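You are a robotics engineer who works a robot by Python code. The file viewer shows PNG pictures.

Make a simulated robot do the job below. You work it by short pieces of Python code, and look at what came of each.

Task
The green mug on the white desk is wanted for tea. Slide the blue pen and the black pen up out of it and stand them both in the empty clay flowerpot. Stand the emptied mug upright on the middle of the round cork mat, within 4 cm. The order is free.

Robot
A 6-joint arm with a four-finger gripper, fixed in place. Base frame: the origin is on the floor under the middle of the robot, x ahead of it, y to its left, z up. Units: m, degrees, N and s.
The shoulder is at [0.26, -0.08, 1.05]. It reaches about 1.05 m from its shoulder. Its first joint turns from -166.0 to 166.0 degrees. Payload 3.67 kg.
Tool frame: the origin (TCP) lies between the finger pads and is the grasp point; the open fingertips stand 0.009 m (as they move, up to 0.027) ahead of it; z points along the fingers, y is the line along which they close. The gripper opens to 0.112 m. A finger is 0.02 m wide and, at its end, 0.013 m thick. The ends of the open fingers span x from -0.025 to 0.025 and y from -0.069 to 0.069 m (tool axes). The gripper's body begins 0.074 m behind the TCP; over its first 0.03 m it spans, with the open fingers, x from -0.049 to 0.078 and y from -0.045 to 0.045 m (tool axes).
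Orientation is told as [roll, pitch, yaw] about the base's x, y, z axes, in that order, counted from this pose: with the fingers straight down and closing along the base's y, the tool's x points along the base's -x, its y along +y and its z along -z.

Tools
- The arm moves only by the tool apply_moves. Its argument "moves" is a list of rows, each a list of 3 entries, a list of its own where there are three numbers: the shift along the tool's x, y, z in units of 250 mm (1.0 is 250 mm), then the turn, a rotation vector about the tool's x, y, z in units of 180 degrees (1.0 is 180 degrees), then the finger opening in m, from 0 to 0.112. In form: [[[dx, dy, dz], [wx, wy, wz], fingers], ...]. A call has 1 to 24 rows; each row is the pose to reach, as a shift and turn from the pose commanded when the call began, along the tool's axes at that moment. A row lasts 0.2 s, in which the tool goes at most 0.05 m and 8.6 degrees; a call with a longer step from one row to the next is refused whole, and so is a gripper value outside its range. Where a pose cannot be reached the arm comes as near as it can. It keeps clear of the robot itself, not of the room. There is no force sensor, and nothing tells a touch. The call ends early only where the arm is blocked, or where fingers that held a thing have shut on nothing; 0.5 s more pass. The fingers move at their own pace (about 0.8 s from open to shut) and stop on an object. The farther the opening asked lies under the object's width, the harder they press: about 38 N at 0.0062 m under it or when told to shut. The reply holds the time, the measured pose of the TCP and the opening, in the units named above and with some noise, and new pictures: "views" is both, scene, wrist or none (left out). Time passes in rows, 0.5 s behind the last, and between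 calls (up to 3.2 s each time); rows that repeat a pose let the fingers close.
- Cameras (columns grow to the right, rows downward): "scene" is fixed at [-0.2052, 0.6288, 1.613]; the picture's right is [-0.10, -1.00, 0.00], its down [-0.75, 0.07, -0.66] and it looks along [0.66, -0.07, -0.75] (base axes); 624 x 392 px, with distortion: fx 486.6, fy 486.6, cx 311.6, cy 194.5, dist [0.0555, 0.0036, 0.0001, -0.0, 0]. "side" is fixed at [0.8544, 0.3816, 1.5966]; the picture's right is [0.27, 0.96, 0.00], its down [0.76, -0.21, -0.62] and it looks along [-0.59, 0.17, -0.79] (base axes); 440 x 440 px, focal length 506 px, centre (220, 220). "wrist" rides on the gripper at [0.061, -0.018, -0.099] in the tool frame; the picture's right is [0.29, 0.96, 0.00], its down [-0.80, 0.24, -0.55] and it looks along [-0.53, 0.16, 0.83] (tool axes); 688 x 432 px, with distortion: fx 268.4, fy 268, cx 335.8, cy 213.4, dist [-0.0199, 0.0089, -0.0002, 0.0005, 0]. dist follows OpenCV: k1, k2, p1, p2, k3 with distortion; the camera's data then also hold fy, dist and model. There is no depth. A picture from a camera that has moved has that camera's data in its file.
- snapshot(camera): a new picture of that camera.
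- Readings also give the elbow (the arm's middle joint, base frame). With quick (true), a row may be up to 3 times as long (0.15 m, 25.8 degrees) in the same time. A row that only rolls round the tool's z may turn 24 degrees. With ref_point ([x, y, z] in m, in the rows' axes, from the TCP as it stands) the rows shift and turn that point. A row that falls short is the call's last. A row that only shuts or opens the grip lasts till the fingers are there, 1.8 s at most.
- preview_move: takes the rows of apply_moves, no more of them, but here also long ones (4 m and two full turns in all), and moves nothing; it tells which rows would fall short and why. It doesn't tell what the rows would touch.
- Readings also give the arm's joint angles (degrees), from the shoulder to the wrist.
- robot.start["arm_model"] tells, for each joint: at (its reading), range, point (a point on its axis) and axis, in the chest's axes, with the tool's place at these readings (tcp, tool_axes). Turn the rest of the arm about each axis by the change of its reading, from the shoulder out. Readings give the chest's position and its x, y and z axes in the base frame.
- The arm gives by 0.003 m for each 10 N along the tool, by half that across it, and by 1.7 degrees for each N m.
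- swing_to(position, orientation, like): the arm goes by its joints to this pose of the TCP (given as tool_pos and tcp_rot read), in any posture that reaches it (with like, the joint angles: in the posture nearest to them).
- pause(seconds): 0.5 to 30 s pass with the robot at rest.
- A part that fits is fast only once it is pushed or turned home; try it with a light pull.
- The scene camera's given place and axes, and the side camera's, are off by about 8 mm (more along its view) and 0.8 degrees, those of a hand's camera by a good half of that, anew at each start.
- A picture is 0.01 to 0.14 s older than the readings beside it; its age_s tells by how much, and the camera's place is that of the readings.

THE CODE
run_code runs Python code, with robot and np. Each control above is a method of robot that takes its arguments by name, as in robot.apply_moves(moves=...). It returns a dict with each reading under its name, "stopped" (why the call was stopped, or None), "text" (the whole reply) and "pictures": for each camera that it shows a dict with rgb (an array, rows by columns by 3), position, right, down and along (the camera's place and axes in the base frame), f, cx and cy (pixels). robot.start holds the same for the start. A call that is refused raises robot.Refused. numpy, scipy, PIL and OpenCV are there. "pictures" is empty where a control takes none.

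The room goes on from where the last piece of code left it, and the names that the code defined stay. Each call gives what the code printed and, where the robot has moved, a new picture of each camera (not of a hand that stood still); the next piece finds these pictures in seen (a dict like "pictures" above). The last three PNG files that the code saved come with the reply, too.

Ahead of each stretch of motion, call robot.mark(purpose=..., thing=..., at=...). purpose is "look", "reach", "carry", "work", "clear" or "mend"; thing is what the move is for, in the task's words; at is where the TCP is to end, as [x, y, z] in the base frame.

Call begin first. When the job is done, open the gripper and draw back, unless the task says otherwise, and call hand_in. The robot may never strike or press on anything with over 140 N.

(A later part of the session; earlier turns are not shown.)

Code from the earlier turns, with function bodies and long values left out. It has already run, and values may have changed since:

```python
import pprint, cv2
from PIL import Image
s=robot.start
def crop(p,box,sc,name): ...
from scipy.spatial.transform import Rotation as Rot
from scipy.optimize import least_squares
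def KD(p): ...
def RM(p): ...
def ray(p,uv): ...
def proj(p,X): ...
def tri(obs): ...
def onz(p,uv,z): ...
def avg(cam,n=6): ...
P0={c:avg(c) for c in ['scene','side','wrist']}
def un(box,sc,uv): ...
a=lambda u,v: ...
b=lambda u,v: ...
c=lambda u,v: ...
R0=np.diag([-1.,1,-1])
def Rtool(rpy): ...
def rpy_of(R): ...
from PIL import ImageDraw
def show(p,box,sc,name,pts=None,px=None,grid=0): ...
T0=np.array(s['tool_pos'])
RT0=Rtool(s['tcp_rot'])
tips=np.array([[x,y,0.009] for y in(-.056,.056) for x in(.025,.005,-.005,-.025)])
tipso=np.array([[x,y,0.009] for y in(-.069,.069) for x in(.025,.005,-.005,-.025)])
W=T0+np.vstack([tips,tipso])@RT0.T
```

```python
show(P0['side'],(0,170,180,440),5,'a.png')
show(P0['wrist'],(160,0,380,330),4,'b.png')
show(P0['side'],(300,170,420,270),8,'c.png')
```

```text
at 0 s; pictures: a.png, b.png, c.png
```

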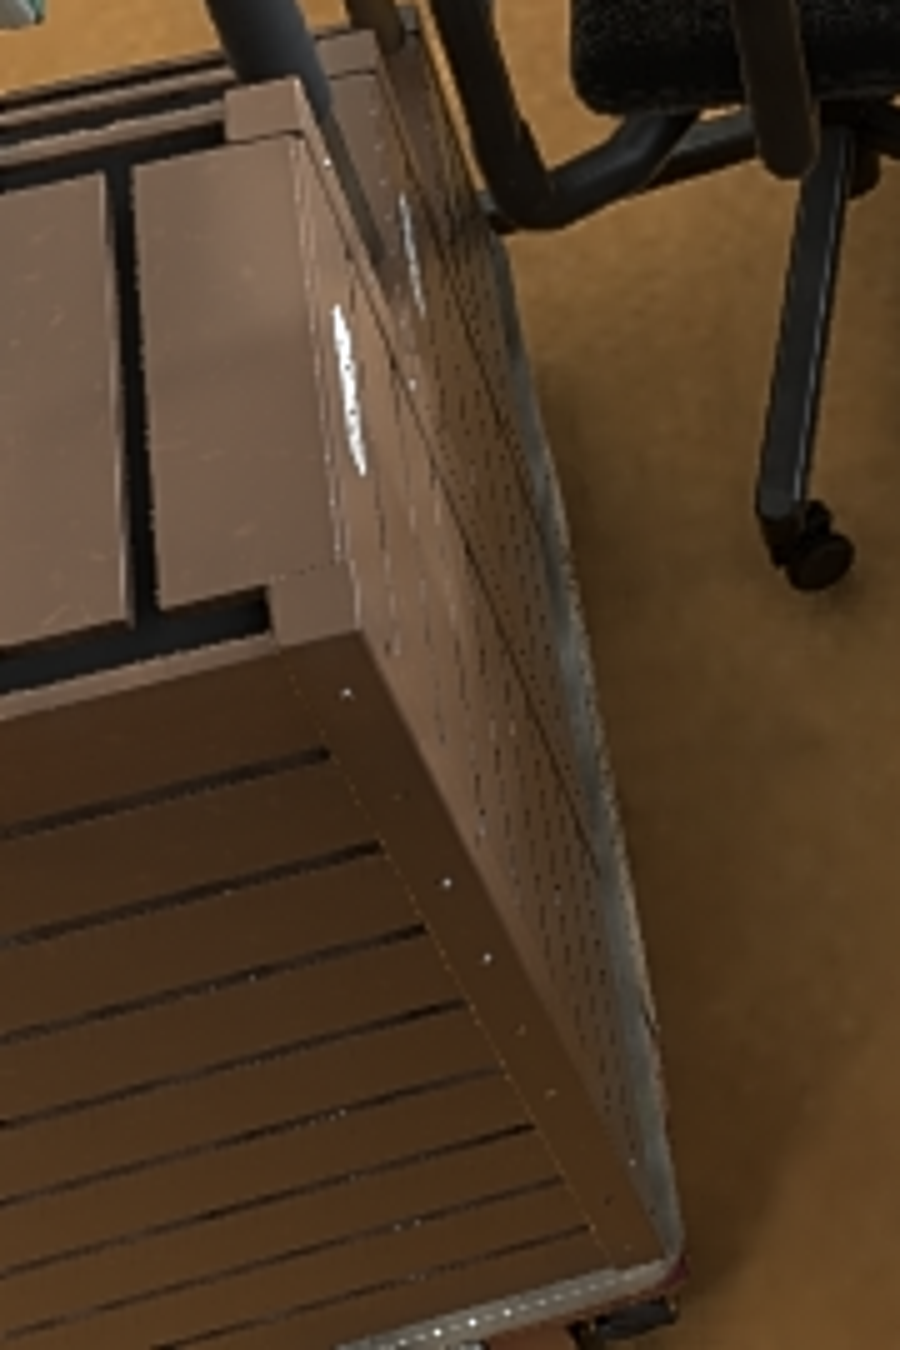

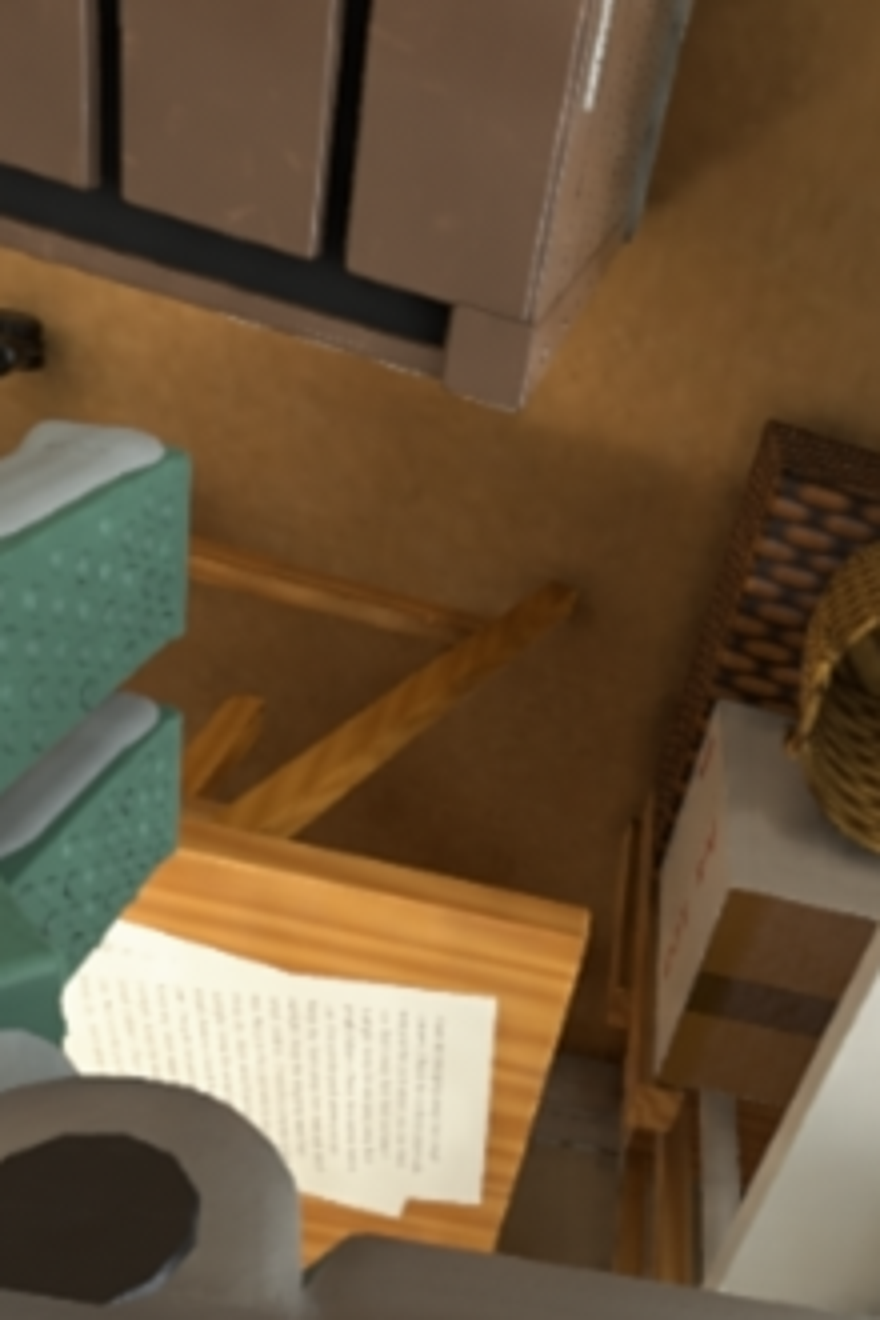

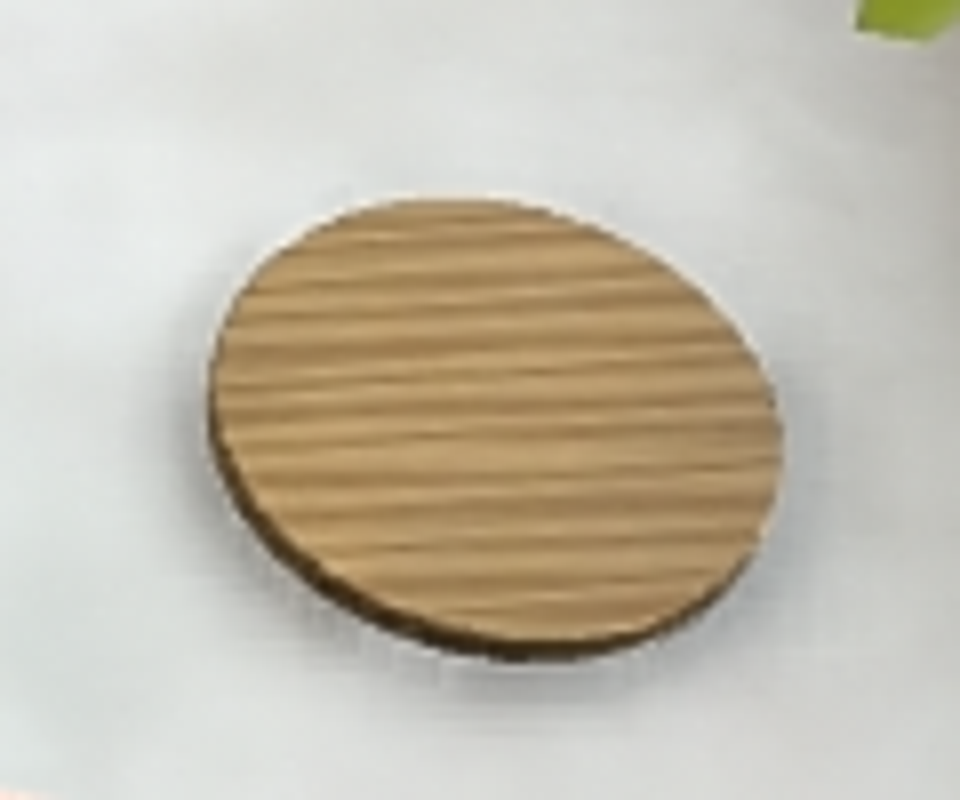

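```python
for k in P0: P0[k]['cam']=k
def V(p,org,sc): return lambda u,v:(p,un(org,sc,(u,v)))
sA=V(P0['scene'],(370,50),4); sB=V(P0['scene'],(40,100),5); wC=V(P0['wrist'],(520,80),5)
dA=V(P0['side'],(0,170),5); wB=V(P0['wrist'],(160,0),4); dC=V(P0['side'],(300,170),8)
sG=V(P0['scene'],(450,40),9); dG=V(P0['side'],(0,70),9); wG=V(P0['wrist'],(120,80),3)
PTS={
'blue':[a(487,810),b(152,168),c(648,226)],
'black':[a(273,878),b(326,88),c(894,239)],
'crateF':[sA(471,651),dA(360,630),wB(518,409)],
'crateF2':[sA(545,692),dA(268,586),wB(452,304)],
'crateB':[sA(692,1147),dA(298,77)],
'crateB2':[sA(735,1082),dA(226,143)],
'label':[sA(520,845),dA(364,474),wB(589,108)],
'paper1':[sA(161,327),wB(497,997)],
'paper2':[sA(64,144),wB(481,1204)],
'paper3':[sA(130,110),wB(400,1217)],
'desk':[sA(116,397),wB(585,935)],
'c1':[sB(100,684),wC(830,813)],
'c2':[sB(373,476),wC(464,933)],
'c3':[sB(216,804),wC(567,687)],
'c4':[sB(420,643),wC(327,778)],
'c5':[sB(145,687),wC(750,796)],
'c6':[sB(485,548),wC(299,840)],
'c7':[sB(459,489),wC(361,897)],
'c8':[sB(393,90),wC(254,1277)],
'c9':[sB(239,231),wC(483,1188)],
'c10':[sB(228,429),wC(518,1012)],
}
FIX=[] # (world point, obs, sigma)
def tw(x,y,z=0.009): return T0+RT0@np.array([x,y,z])
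for x,o in zip((.025,.005,-.005,-.025),(sG(978,657),sG(922,580),sG(900,541),sG(848,468))): FIX.append((tw(x,-.056),o,1))
FIX.append((tw(.025,.056),sG(272,712),1.2))
for x,o in zip((.025,.005,-.005,-.025),(dG(72,690),dG(73,786),dG(76,838),dG(78,938))): FIX.append((tw(x,-.056),o,1))
FIX.append((tw(-.025,.056),dG(905,770),1))
for x,o in zip((.025,.005,-.005,-.025),(wG(263,98),wG(259,237),wG(257,292),wG(253,397))): FIX.append((tw(x,-.056),o,2))
for x,o in zip((.025,.005,-.005,-.025),(wG(1005,310),wG(947,408),wG(918,455),wG(870,535))): FIX.append((tw(x,.056),o,2))
CIR={
'mug':([0.247,0.585,0.823,0.04],[a(237,875),a(265,818),a(310,783),a(360,771),a(420,788),a(455,822),a(475,905),a(440,958),a(365,985),a(295,967),a(250,925),
   b(270,183),b(220,192),b(350,215),b(380,268),b(355,325),b(270,354),b(200,335),b(165,295),
   c(655,141),c(600,153),c(530,205),c(485,270),c(469,335),c(490,395),c(550,420),c(630,390),c(700,315),c(735,210),c(710,160)]),
'pot':([0.4876,0.60,0.867,0.055],[a(250,106),a(170,125),a(115,175),a(99,225),a(130,285),a(235,319),a(325,295),a(375,240),a(382,200),a(340,132),
   b(570,654),b(480,680),b(425,735),b(409,800),b(440,890),b(520,955),b(610,970),b(700,945),b(755,880),b(767,815),b(735,735),b(660,675)]),
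'mat':([0.297,0.835,0.736,0.08],[sB(790,864),sB(700,882),sB(610,950),sB(560,1060),sB(600,1165),sB(720,1214),sB(850,1165),sB(930,1070),sB(946,995),sB(900,900),
   dC(450,198),dC(320,228),dC(235,310),dC(216,390),dC(270,520),dC(400,612),dC(540,642),dC(680,610),dC(765,520),dC(783,440),dC(720,315),dC(590,225),
   wC(500,97),wC(400,122),wC(290,195),wC(215,295),wC(191,375),wC(220,443),wC(300,468),wC(420,435),wC(540,345),wC(618,200),wC(590,125)]),
}
def corr(p,dl):
    q=dict(p); R=RM(p); U,_,Vt=np.linalg.svd(R); R=U@Vt
    q['position']=np.array(p['position'])+R.T@dl[:3]
    R2=Rot.from_rotvec(dl[3:]).as_matrix()@R
    q['right'],q['down'],q['along']=R2; return q
CAMS=['scene','side','wrist']
SIG={'scene':[.008,.008,.012]+[np.radians(.8)]*3,'side':[.008,.008,.012]+[np.radians(.8)]*3,'wrist':[.004,.004,.006]+[np.radians(.5)]*3}
DL={k:np.zeros(6) for k in CAMS}
def BA(verbose=True):
    global DL,XP,XC
    pn=list(PTS);cn=list(CIR)
    x0=np.concatenate([DL[k] for k in CAMS]+[tri([(corr(p,DL[p['cam']]),uv) for p,uv in PTS[n]])[0] for n in pn]+[CIR[n][0] for n in cn])
    def f(x,rep=False):
        dl={k:x[6*i:6*i+6] for i,k in enumerate(CAMS)};cache={}
        def C(p):
            if id(p) not in cache: cache[id(p)]=corr(p,dl[p['cam']])
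            return cache[id(p)]
        r=[dl[k]/SIG[k] for k in CAMS];o=18
        for n in pn:
            X=x[o:o+3];o+=3
            e=[(proj(C(p),X)[0]-uv) for p,uv in PTS[n]];r+=[i/.6 for i in e]
            if rep: print(n,X,np.round(np.ravel(e),1))
        for n in cn:
            X=x[o:o+4];o+=4;e=[]
            for p,uv in CIR[n][1]:
                q=C(p);Y=onz(q,uv,X[2]);d=Y[:2]-X[:2];d/=np.linalg.norm(d)
                Z=np.r_[X[:2]+d*X[3],X[2]];t=np.r_[-d[1],d[0],0]*.001
                u=proj(q,[Z,Z+t]);tt=u[1]-u[0];tt/=np.linalg.norm(tt);w=np.array(uv)-u[0]
                e.append(tt[0]*w[1]-tt[1]*w[0])
            r.append(np.array(e)/.7)
            if rep: print(n,X,'rms',np.round(np.std(e),2))
        e=[(proj(C(p),X)[0]-uv) for X,(p,uv),sg in FIX]
        r+=[i/F[2] for i,F in zip(e,FIX)]
        if rep: print('fix',np.round(np.ravel(e),1))
        return np.concatenate(r)
    res=least_squares(f,x0,loss='soft_l1',f_scale=2,x_scale=.01)
    x=res.x;DL={k:x[6*i:6*i+6] for i,k in enumerate(CAMS)}
    sd=np.sqrt(np.diag(np.linalg.inv(res.jac.T@res.jac)))
    XP={n:x[18+3*i:21+3*i] for i,n in enumerate(pn)};o=18+3*len(pn)
    XC={n:x[o+4*i:o+4*i+4] for i,n in enumerate(cn)}
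    if verbose:
        f(x,True)
        for k in CAMS: print(k,DL[k][:3],np.degrees(DL[k][3:]))
        print('sd first pts',sd[18:24])
BA()
def CP(p): return corr(p,DL[p['cam']])
```

```text
blue [0.2358 0.5583 0.8756] [-0.1 -0.1  0.3 -0.4 -0.3 -0.2]
black [0.2199 0.6211 0.8764] [-0.1 -0.2  0.1 -0.1 -0.1 -0.2]
crateF [0.3802 0.2489 0.8564] [ 0.1 -0.2  0.1  0.1  0.  -0.1]
crateF2 [0.3537 0.2207 0.8546] [ 0.5 -0.4  0.5  0.3  0.1 -0.3]
crateB [0.1221 0.2491 0.8574] [-0.2  0.  -0.2 -0. ]
crateB2 [0.1482 0.2196 0.8562] [ 0. -0.  0.  0.]
label [0.2884 0.249  0.8198] [-0.8  1.  -0.6 -1.  -0.5  0.7]
paper1 [0.7687 0.2966 0.7326] [-0.  -0.  -0.  -0.1]
paper2 [0.9724 0.3233 0.7363] [-0.  -0.3  0.  -0.3]
paper3 [1.0059 0.2669 0.7366] [-0. -0.  0. -0.]
desk [0.7044 0.3401 0.732 ] [0.2 0.3 0.1 0.3]
c1 [0.4145 1.0779 0.8498] [-0.2 -0.5 -0.  -0.6]
c2 [0.5119 0.9935 0.8497] [-0.1 -0.2 -0.  -0.2]
c3 [0.4239 1.072  0.7509] [0. 0. 0. 0.]
c4 [0.4997 1.0014 0.753 ] [-0.1 -0.1 -0.  -0.2]
c5 [0.4231 1.0693 0.8335] [-0. -0. -0. -0.]
c6 [0.5185 0.9656 0.7908] [0. 0. 0. 0.]
c7 [0.5198 0.966  0.8282] [0.  0.1 0.  0.1]
c8 [0.692  0.9973 0.9056] [ 0.   0.1 -0.   0.1]
c9 [0.6071 1.0468 0.904 ] [-0.  -0.1  0.  -0.1]
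c10 [0.5433 1.0567 0.8521] [-0.1 -0.4  0.  -0.4]
mug [0.2467 0.5937 0.8243 0.0364] rms 0.51
pot [0.4862 0.6098 0.8639 0.0491] rms 0.28
mat [0.2977 0.8427 0.7447 0.0744] rms 0.34
fix [-0.6 -0.2 -0.2 -0.3 -0.7 -0.2 -0.4 -0.3 -0.2 -0.1  0.   0.1  0.3  0.1
  0.1 -0.2  0.2 -0.1 -0.1  0.2 -0.3 -0.8 -0.6 -1.5 -0.6 -0.  -0.4 -0.1
  0.9 -0.2 -0.5  0.7 -0.  -0.  -0.6 -0. ]
scene [-0.0096 -0.001   0.0112] [ 0.1064  0.8911 -0.2909]
side [ 0.0005 -0.0001 -0.0018] [-0.0037  0.571  -0.3614]
wrist [ 0.0025 -0.0006 -0.0046] [ 0.5519 -0.7005 -0.3027]
sd first pts [0.002  0.0025 0.0031 0.0022 0.003  0.0032]
at 0 s; pictures: none, as the robot has not moved
```

```python
show(P0['scene'],(295,270,350,340),16,'a.png')
show(P0['side'],(215,165,275,255),14,'b.png')
show(P0['wrist'],(470,40,610,110),10,'c.png')
```

```text
at 0 s; pictures: a.png, b.png, c.png
```

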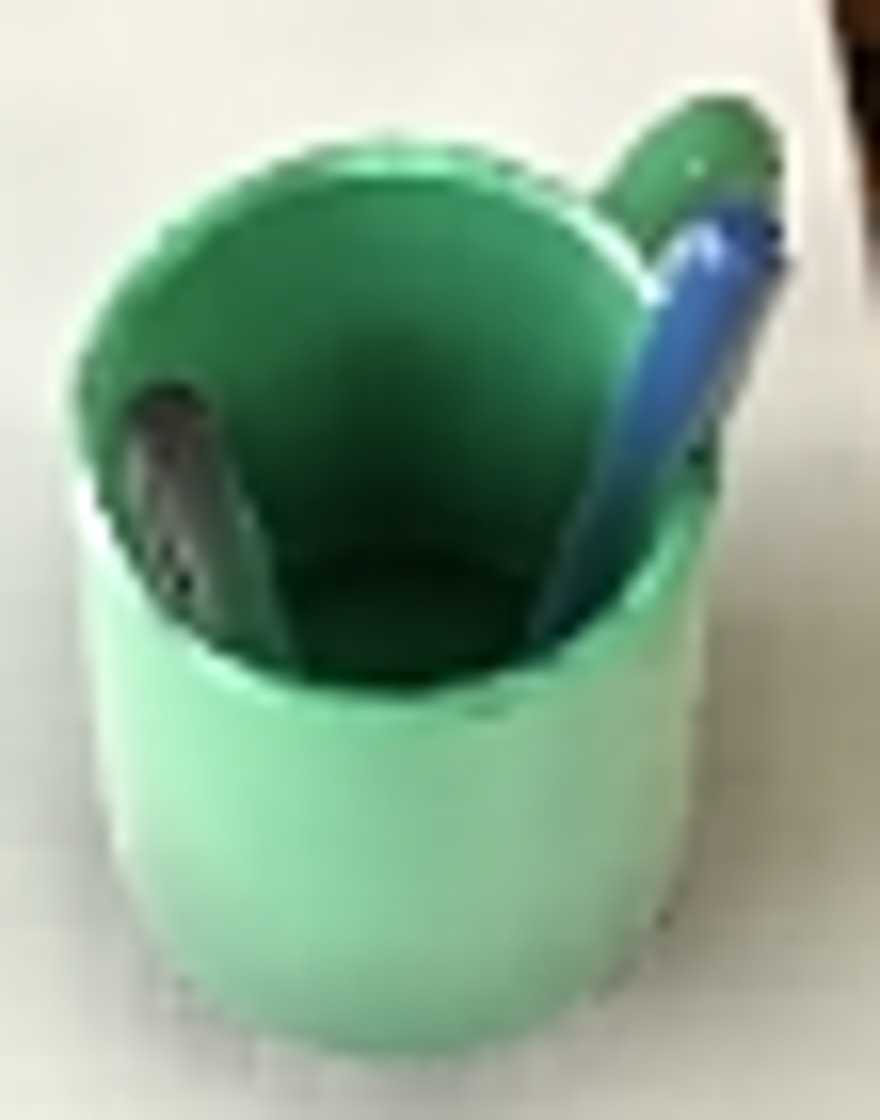

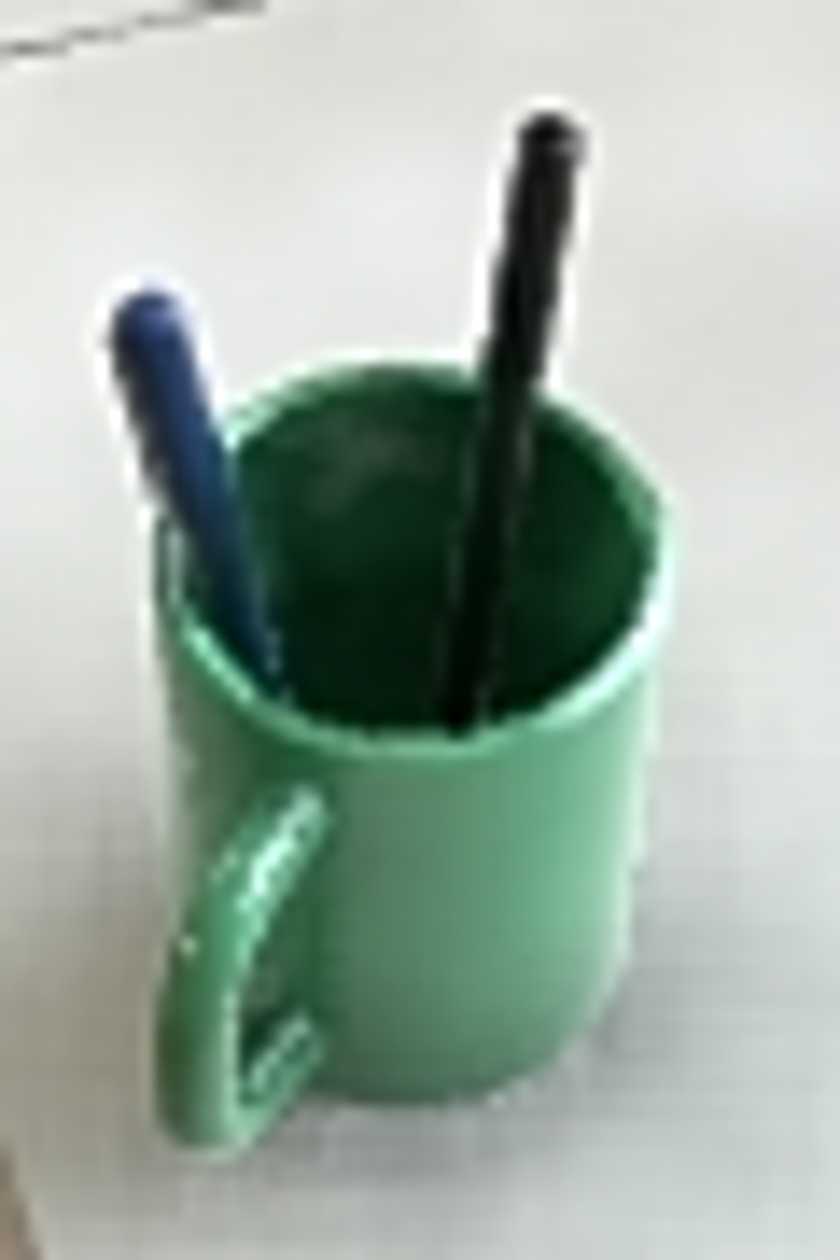

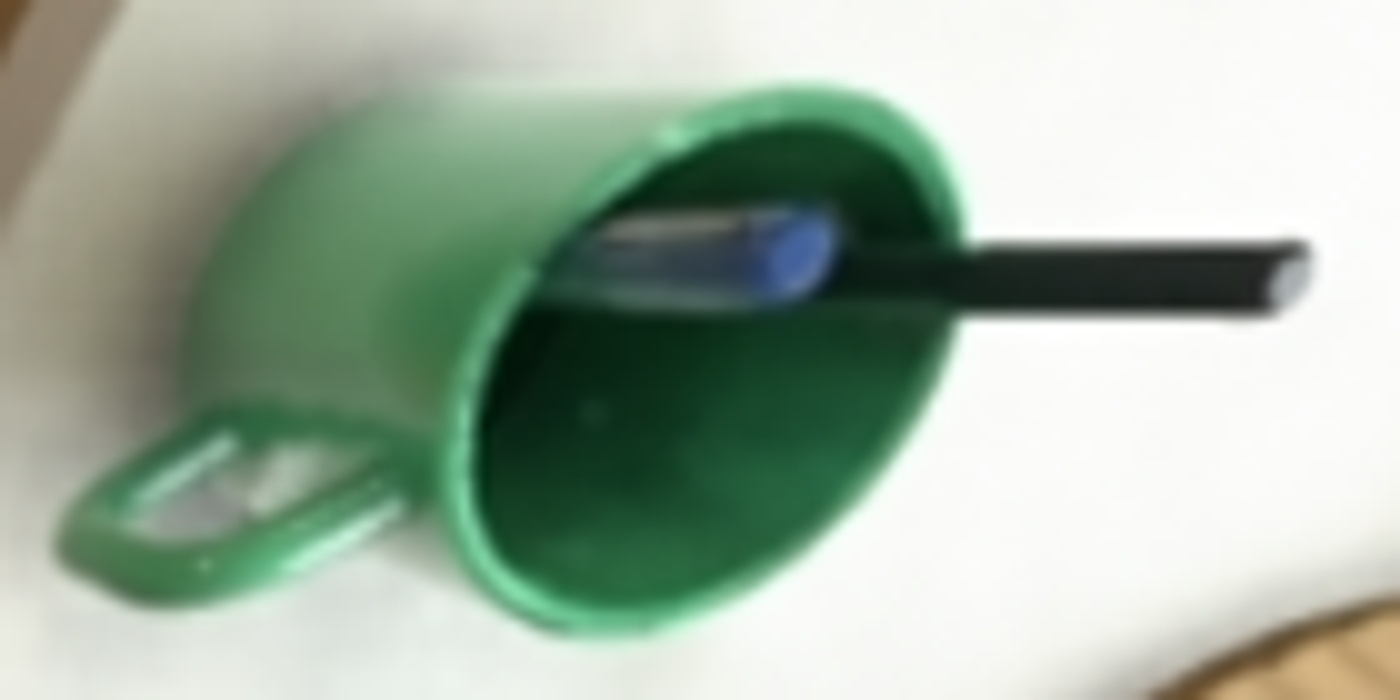

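```python
sM=V(P0['scene'],(295,270),16); dM=V(P0['side'],(215,165),14); wM=V(P0['wrist'],(470,40),10)
def axis(lines):
    N=[];B=[]
    for o1,o2 in lines:
        o,d1=ray(CP(o1[0]),o1[1]);_,d2=ray(CP(o2[0]),o2[1]);n=np.cross(d1,d2);n/=np.linalg.norm(n);N.append(n);B.append(n@o)
    N=np.array(N);B=np.array(B)
    at=lambda z:np.r_[np.linalg.lstsq(N[:,:2],B-N[:,2]*z,rcond=None)[0],z]
    return at
def triC(obs): return tri([(CP(p),uv) for p,uv in obs])
ab=axis([(sM(742,240),sM(575,620)),(dM(147,325),dM(250,660)),(wM(800,255),wM(580,268))])
ak=axis([(sM(168,415),sM(245,640)),(dM(550,140),dM(465,720)),(wM(1290,280),wM(880,278))])
for nm,f in(('blue',ab),('black',ak)):
    print(nm,[ (f(z),np.round(np.linalg.norm(f(z)[:2]-XC['mug'][:2]),4)) for z in(.876,.824,.742)])
    d=f(.876)-f(.742);d/=np.linalg.norm(d);print(d,np.degrees(np.arccos(d[2])))
print(triC([sM(742,240),dM(147,325),wM(800,255)]),triC([sM(168,415),dM(550,140),wM(1290,280)]))
print('handle',triC([sM(725,140),dM(200,1000),wM(175,575)]))
for nm,o in(('card',sB(205,843)),('card',sB(455,652)),('card',sB(495,648))): print(onz(CP(o[0]),o[1],.736))
print('diam',72/14/505.6*np.linalg.norm(XP['blue']-P0['side']['position']),62/14/505.6*np.linalg.norm(XP['black']-P0['side']['position']))
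def circ(c,z,r,n=40): 
    t=np.linspace(0,2*np.pi,n,endpoint=False);return np.c_[c[0]+r*np.cos(t),c[1]+r*np.sin(t),np.full(n,z)]
W=np.vstack([circ(XC['mug'],.738,.035),circ(XC['pot'],.736,.033),circ(XC['pot'],.864,.049),circ(XC['mug'],.8243,.032)])
show(CP(P0['scene']),(260,150,380,350),6,'a.png',W)
show(CP(P0['side']),(200,160,340,360),6,'b.png',W)
show(CP(P0['wrist']),(420,20,660,220),5,'c.png',W)
```

```text
blue [(array([0.2366, 0.5573, 0.876 ]), np.float64(0.0377)), (array([0.2399, 0.5671, 0.824 ]), np.float64(0.0275)), (array([0.245 , 0.5824, 0.742 ]), np.float64(0.0115))]
[-0.0609 -0.1831  0.9812] 11.12793969055187
black [(array([0.2204, 0.6208, 0.876 ]), np.float64(0.0378)), (array([0.227 , 0.6146, 0.824 ]), np.float64(0.0287)), (array([0.2374, 0.6048, 0.742 ]), np.float64(0.0145))]
[-0.1248  0.1178  0.9852] 9.882982081246084
(array([0.2362, 0.5582, 0.8753]), [np.float64(0.0006), np.float64(0.0009), np.float64(0.0012)]) (array([0.2203, 0.621 , 0.8765]), [np.float64(0.0001), np.float64(0.0005), np.float64(0.0006)])
handle (array([0.2945, 0.5491, 0.7987]), [np.float64(0.0006), np.float64(0.0008), np.float64(0.0004)])
[0.4152 1.0798 0.736 ]
[0.5063 0.9922 0.736 ]
[0.5067 0.9748 0.736 ]
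diam 0.009829142500727072 0.008665127907267188
at 0 s; pictures: a.png, b.png, c.png
```

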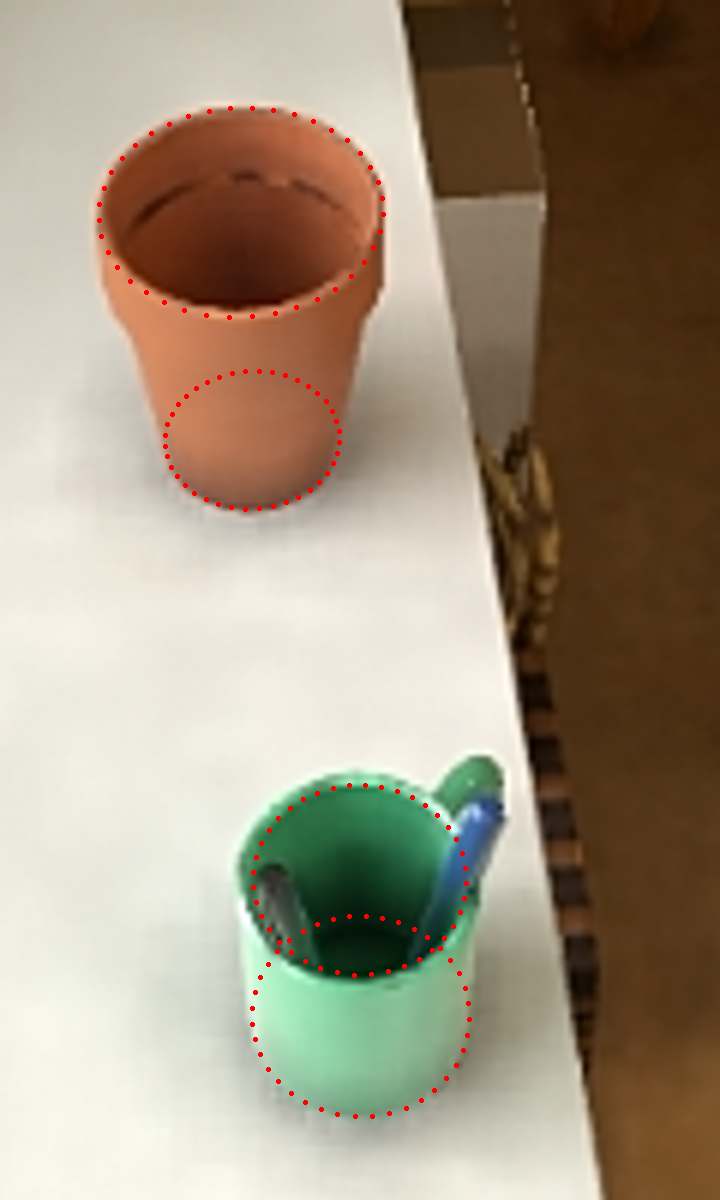

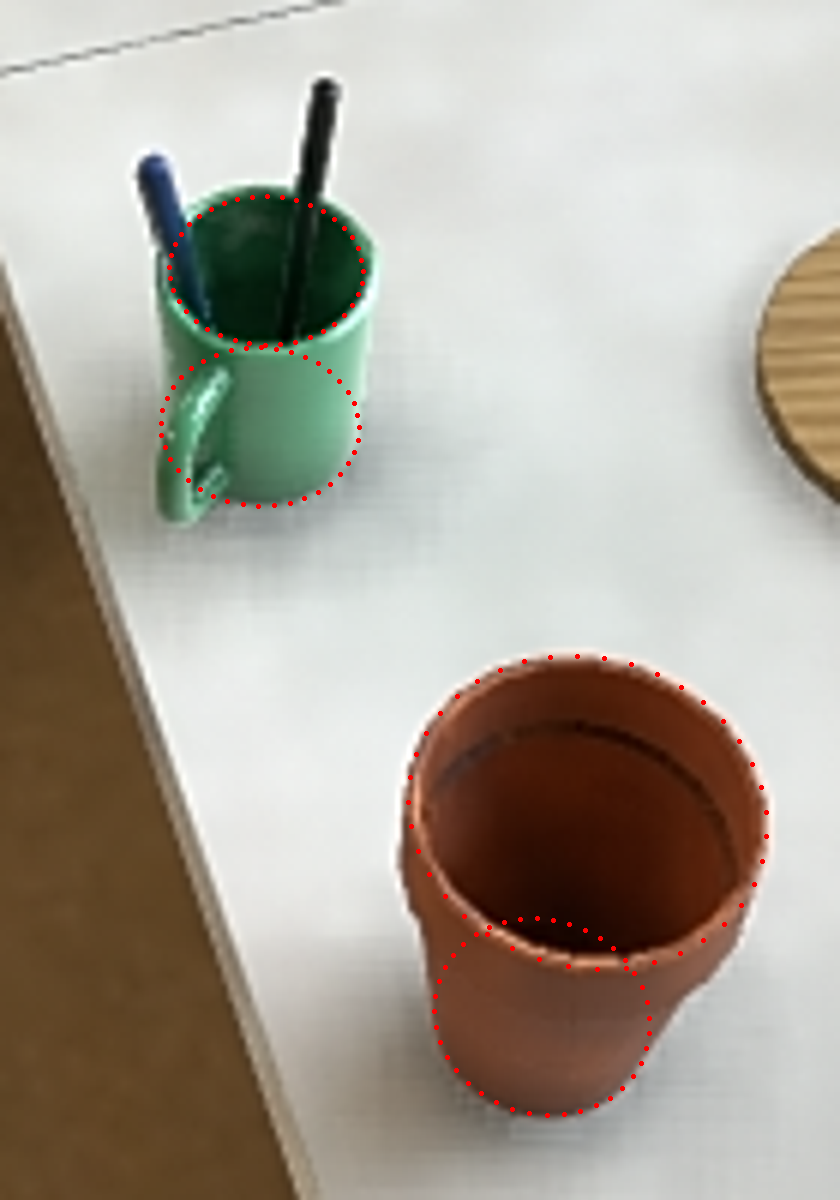

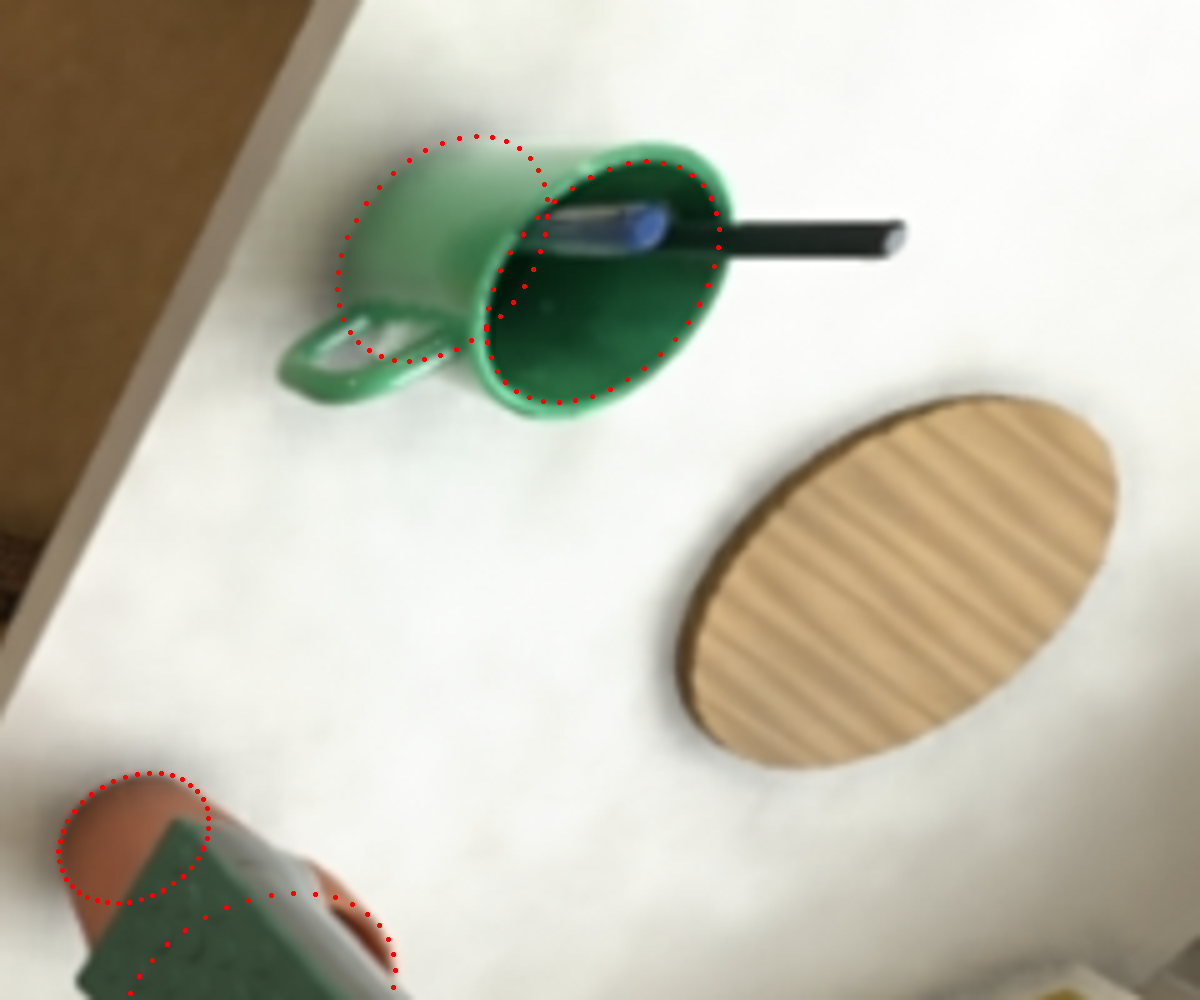

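```python
from scipy.spatial.transform import Slerp
CMD={'p':T0.copy(),'R':Rtool([0,0.05,0]),'g':0.112}
def unit(v): v=np.array(v,float); return v/np.linalg.norm(v)
def frame(z,xh):
    z=unit(z);x=np.array(xh,float);x=unit(x-z*(x@z));return np.c_[x,np.cross(z,x),z]
def row(p,R,g):
    return [list(map(float,CMD['R'].T@(p-CMD['p'])/.25)),list(map(float,Rot.from_matrix(CMD['R'].T@R).as_rotvec()/np.pi)),float(g)]
def plan(wps,v=0.042,w=7.5,blend=0.04,ramp=2.5):
    """wps: list of (p,R,g). Rounded polyline, eased speed."""
    W=[(CMD['p'],CMD['R'],CMD['g'])]+[(np.array(p,float),R,g) for p,R,g in wps]
    Q=np.array([np.r_[p,Rot.from_matrix(CMD['R'].T@R).as_rotvec(),g] for p,R,g in W])
    pts=[Q[0]]
    for i in range(1,len(Q)-1):
        l0=np.linalg.norm(Q[i,:3]-Q[i-1,:3]);l1=np.linalg.norm(Q[i+1,:3]-Q[i,:3])
        bl=blend[i-1] if np.ndim(blend) else blend
        A=Q[i]+(Q[i-1]-Q[i])*min(.5 if i>1 else .95,bl/l0);B=Q[i]+(Q[i+1]-Q[i])*min(.5 if i<len(Q)-2 else .95,bl/l1)
        for t in np.linspace(0,1,20): pts.append((1-t)**2*A+2*t*(1-t)*Q[i]+t*t*B)
    pts.append(Q[-1]);pts=np.array(pts);d=np.diff(pts,axis=0)
    S=np.r_[0,np.cumsum(np.maximum(np.linalg.norm(d[:,:3],axis=1)/v,np.degrees(np.linalg.norm(d[:,3:6],axis=1))/w)+1e-9)]
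    n=max(2,int(np.ceil(S[-1]+ramp)));t=np.linspace(0,n,1001);rp=min(ramp,n/2)
    sp=np.clip(np.minimum(t,n-t)/rp,0,1);cs=np.r_[0,np.cumsum((sp[1:]+sp[:-1])/2)];cs*=S[-1]/cs[-1]
    out=[]
    for k in range(1,n+1):
        sk=np.interp(k,t,cs);q=np.array([np.interp(sk,S,pts[:,j]) for j in range(7)])
        out.append((q[:3],CMD['R']@Rot.from_rotvec(q[3:6]).as_matrix(),float(np.clip(round(q[6],4),0,.112))))
    return out
def prev(poses):
    r=robot.preview_move(moves=[row(*x) for x in poses]);print(len(poses),'rows:',r['text']);return r
def go(poses):
    global LAST
    r=robot.apply_moves(moves=[row(*x) for x in poses]);LAST=r
    CMD['p'],CMD['R'],CMD['g']=poses[-1]
    print(r['text']);print('stopped',r['stopped'],'cmd',CMD['p'],rpy_of(CMD['R']),'err',np.array(r['tool_pos'])-CMD['p']);return r
blue_top=np.array([0.2362,0.558,0.8755]);blue_ax=unit([-0.0609,-0.181,0.9812])
black_top=np.array([0.2203,0.621,0.8765]);black_ax=unit([-0.1248,0.1178,0.9852])
Rb=frame(-blue_ax,[-1,0,0]);gb=blue_top-Rb@np.array([0.015,0,0.004])
Rk=frame(-black_ax,[-1,0.3,0]);gk=black_top-Rk@np.array([0.015,0,0.004])
def Rtilt(az,t):
    az=np.radians(az);t=np.radians(t);h=np.array([np.cos(az),np.sin(az),0]);return frame(h*np.sin(t)-np.array([0,0,np.cos(t)]),h*np.cos(t)+np.array([0,0,np.sin(t)]))
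pot=XC['pot'][:2];mug=XC['mug'][:2];mat=XC['mat'][:2]
prev([(gb+blue_ax*.06,Rb,.036),(gb,Rb,.036),(gb+blue_ax*.15,Rb,.036),(np.r_[pot,1.04],R0,0),(np.r_[pot,.89],R0,0),(gk+black_ax*.06,Rk,.036),(gk,Rk,.036),(gk+black_ax*.13,Rk,.036)])
for az,t in((115,45),(115,55),(120,50),(105,50),(130,55)):
    Rm=Rtilt(az,t);print(az,t)
    prev([(np.r_[pot,1.0],R0,.1),(np.r_[mug,.805]-Rm[:,2]*.1,Rm,.1),(np.r_[mug,.805],Rm,.1),(np.r_[mat,.86],Rm,.1),(np.r_[mat,.813],Rm,.1)])
```

```text
8 rows: every row is in reach
115 45
5 rows: every row is in reach
115 55
5 rows: every row is in reach
120 50
5 rows: every row is in reach
105 50
5 rows: every row is in reach
130 55
5 rows: every row is in reach
at 0 s; pictures: scene, wrist, side
```

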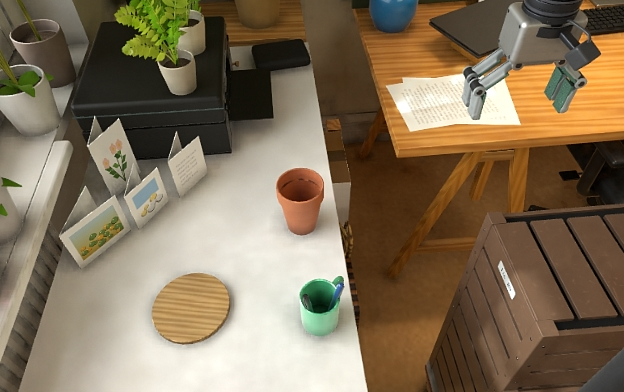

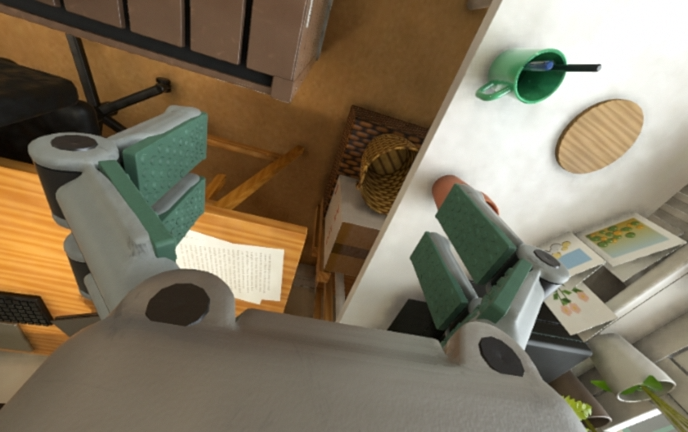

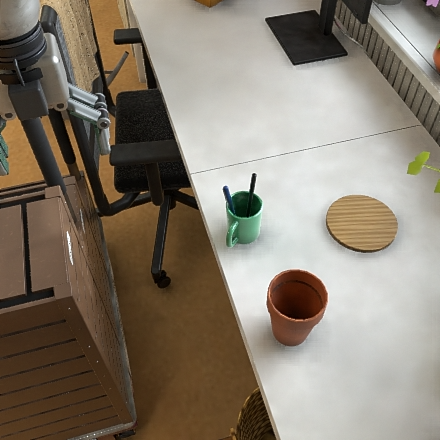

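```python
robot.mark(purpose='reach',thing='blue pen',at=list(map(float,gb)))
ps=plan([(gb+blue_ax*.11,Rb,.036),(gb+blue_ax*.045,Rb,.036)],blend=.06)
go(ps)
def grab(n=4):
    P={c:avg(c,n) for c in CAMS}
    for k in P:P[k]['cam']=k
    return P
P1=grab()
def toolpts(g,z=.027):
    return CMD['p']+np.array([[x,y,z] for y in(-g/2,g/2) for x in(.025,.005,-.005,-.025)])@CMD['R'].T
W=np.vstack([toolpts(.036),[blue_top-blue_ax*k for k in(0,.05,.1,.135)],[black_top-black_ax*k for k in(0,.05,.1,.135)],circ(mug,.8243,.0364),circ(pot,.864,.049)])
show(CP(P1['wrist']),(180,20,560,340),4,'a.png',W)
show(CP(P1['side']),(150,80,310,260),6,'b.png',W)
show(CP(P1['scene']),(260,180,420,350),6,'c.png',W)
```

```text
time_s: 3.6
tool_pos: [0.2467, 0.5494, 0.9252]
tcp_rot: [10.2, -3.5, -0.7]
grip_width: 0.0369
joint angles: [-99.5, 34.3, 0.0, 98.4, -8.6, 38.1, 106.2]
elbow: [0.2172, 0.1891, 1.3767]
joints allow a turn about the tool's z of: [60.0, -280.0]
chest position: [0.2602, 0.0019, 1.0492]
chest axes: [[1.0, 0.0, -0.001], [0.0, 1.0, -0.0013], [0.001, 0.0013, 1.0]]
stopped None cmd [0.2482 0.549  0.9245] [10.4708 -3.4348 -0.6344] err [-0.0015  0.0004  0.0007]
at 4 s; pictures: scene, wrist, side, a.png, b.png, c.png
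```

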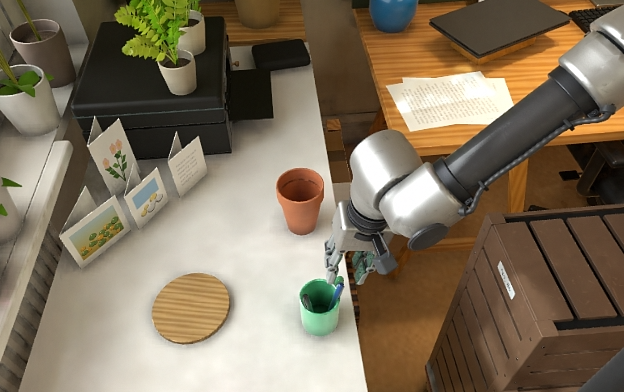

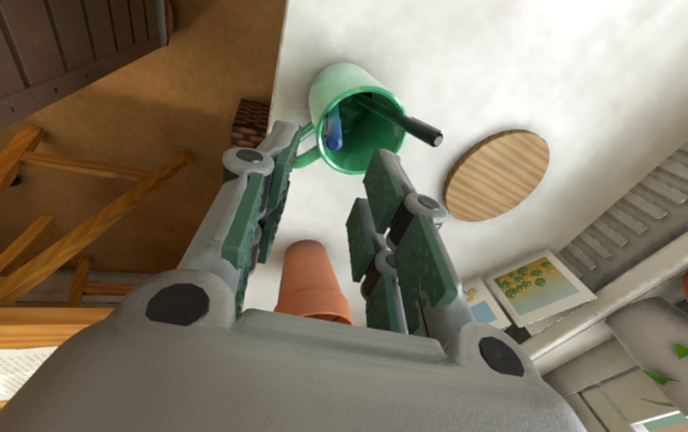

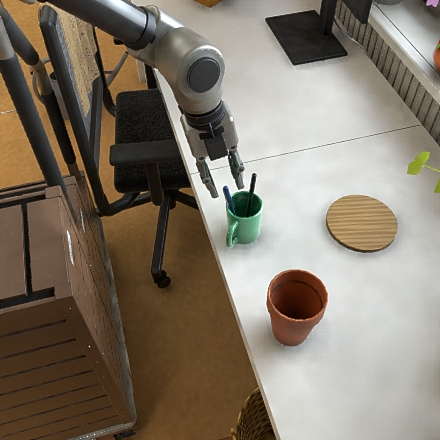

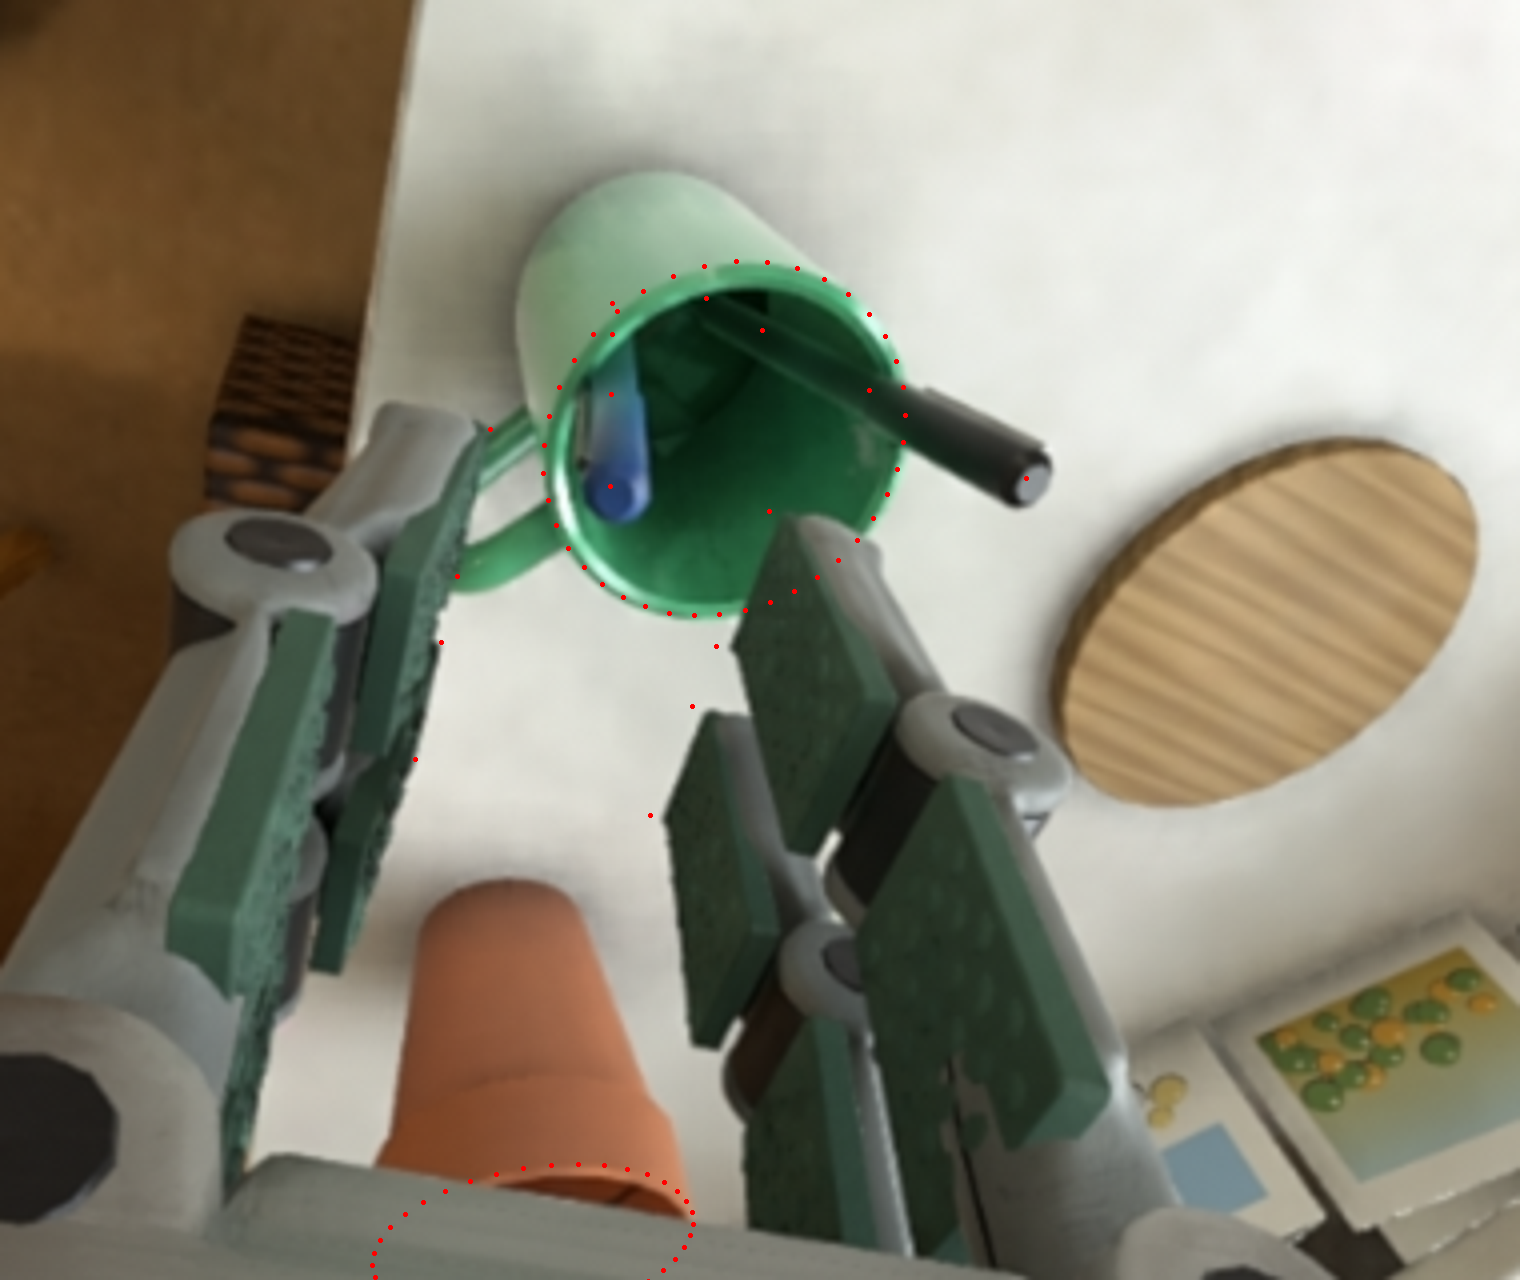

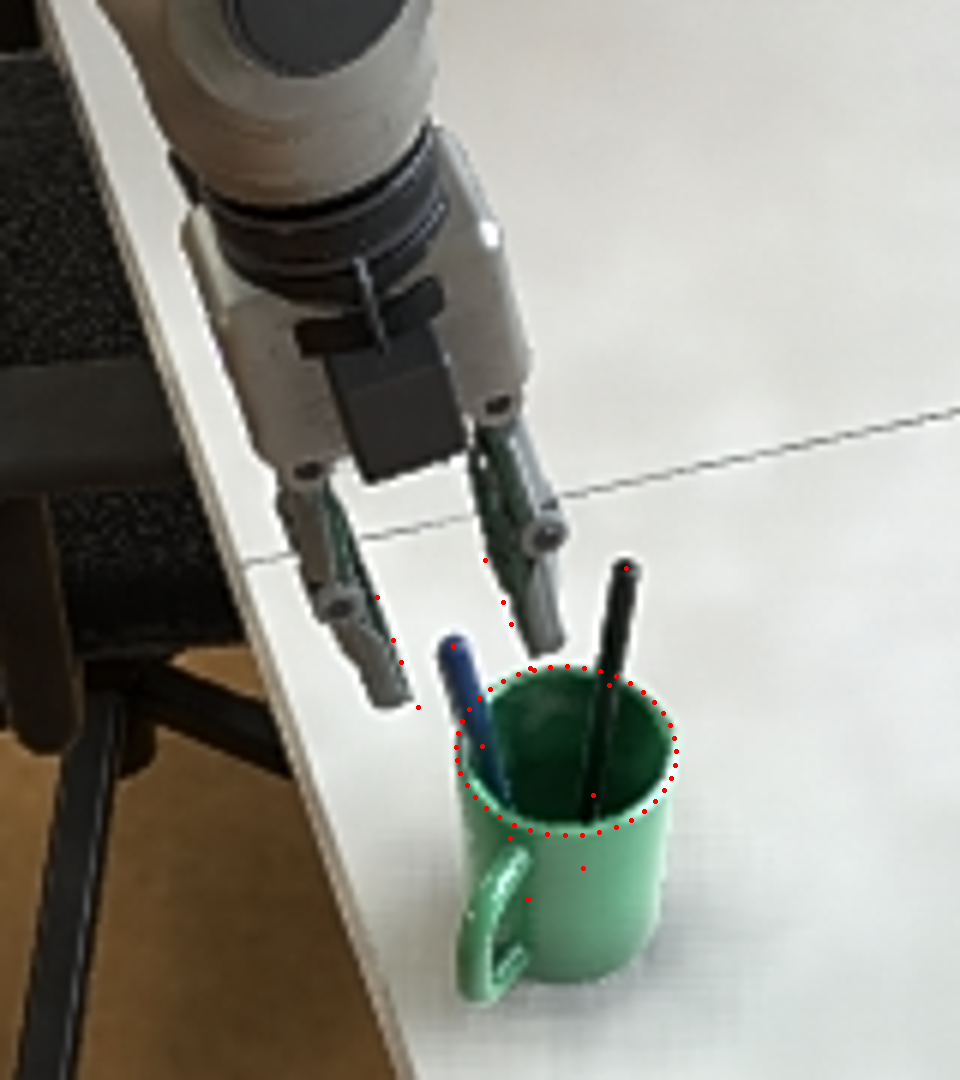

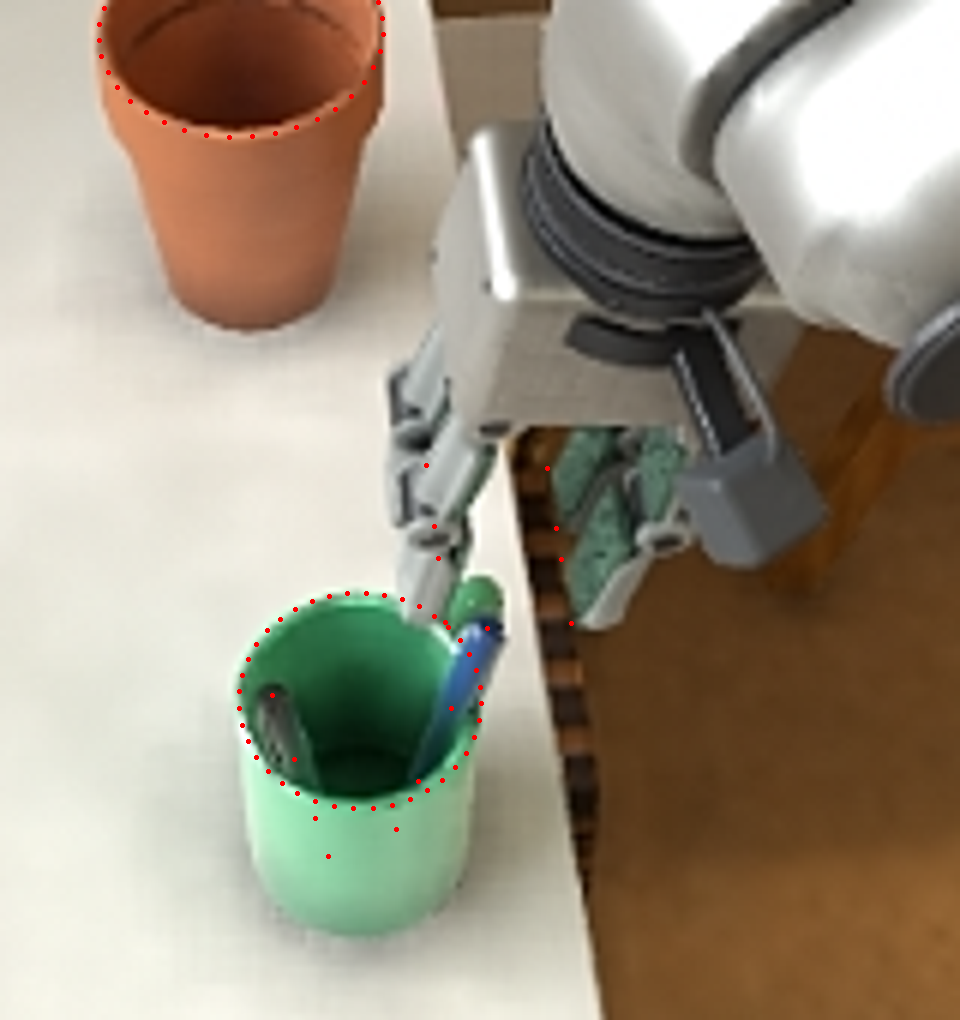

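```python
w1=V(P1['wrist'],(180,20),4)
def triW(obs):
    X0=triC(obs)[0]
    r=least_squares(lambda X:np.concatenate([proj(CP(p),X)[0]-uv for p,uv in obs]),X0);return r.x,np.round(r.fun,1)
bt,e=triW([sM(742,240),dM(147,325),wM(800,255),w1(618,497)]);print(bt,e)
kt,e=triW([sM(168,415),dM(550,140),wM(1290,280),w1(1032,484)]);print(kt,e)
blue_top=bt;black_top=kt
gb=blue_top-Rb@np.array([0.015,0,0.005])+np.array([0.001,0,-0.0005])
print(gb)
ps=plan([(gb,Rb,.030)],v=.02,ramp=1.5)
ps+=[(gb,Rb,0.0)]
go(ps)
P2=grab()
W=np.vstack([toolpts(.01),[blue_top-blue_ax*k for k in(0,.05,.1,.135)]])
show(CP(P2['wrist']),(200,40,500,320),4,'a.png',W)
show(CP(P2['side']),(170,120,290,260),7,'b.png')
show(CP(P2['scene']),(280,220,400,350),7,'c.png')
```

```text
[0.2366 0.5588 0.8769] [-0.6 -0.9  0.6 -0.9 -0.2  0.5 -0.3 -0.6]
[0.2204 0.6214 0.8775] [-0.3 -0.4  0.3 -0.6  0.2  0.3 -0.4 -0.3]
[0.2523 0.5577 0.8822]
time_s: 5.3
tool_pos: [0.2509, 0.5569, 0.8844]
tcp_rot: [10.2, -3.3, -0.7]
grip_width: 0.0104
joint angles: [-98.9, 38.6, 0.0, 98.1, -9.1, 34.0, 106.5]
elbow: [0.2139, 0.2117, 1.3549]
joints allow a turn about the tool's z of: [60.0, -280.0]
chest position: [0.2602, 0.002, 1.0492]
chest axes: [[1.0, 0.0, -0.001], [0.0, 1.0, -0.0013], [0.001, 0.0013, 1.0]]
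stopped None cmd [0.2523 0.5577 0.8822] [10.4708 -3.4348 -0.6344] err [-0.0014 -0.0008  0.0022]
at 5 s; pictures: scene, wrist, side, a.png, b.png, c.png
```

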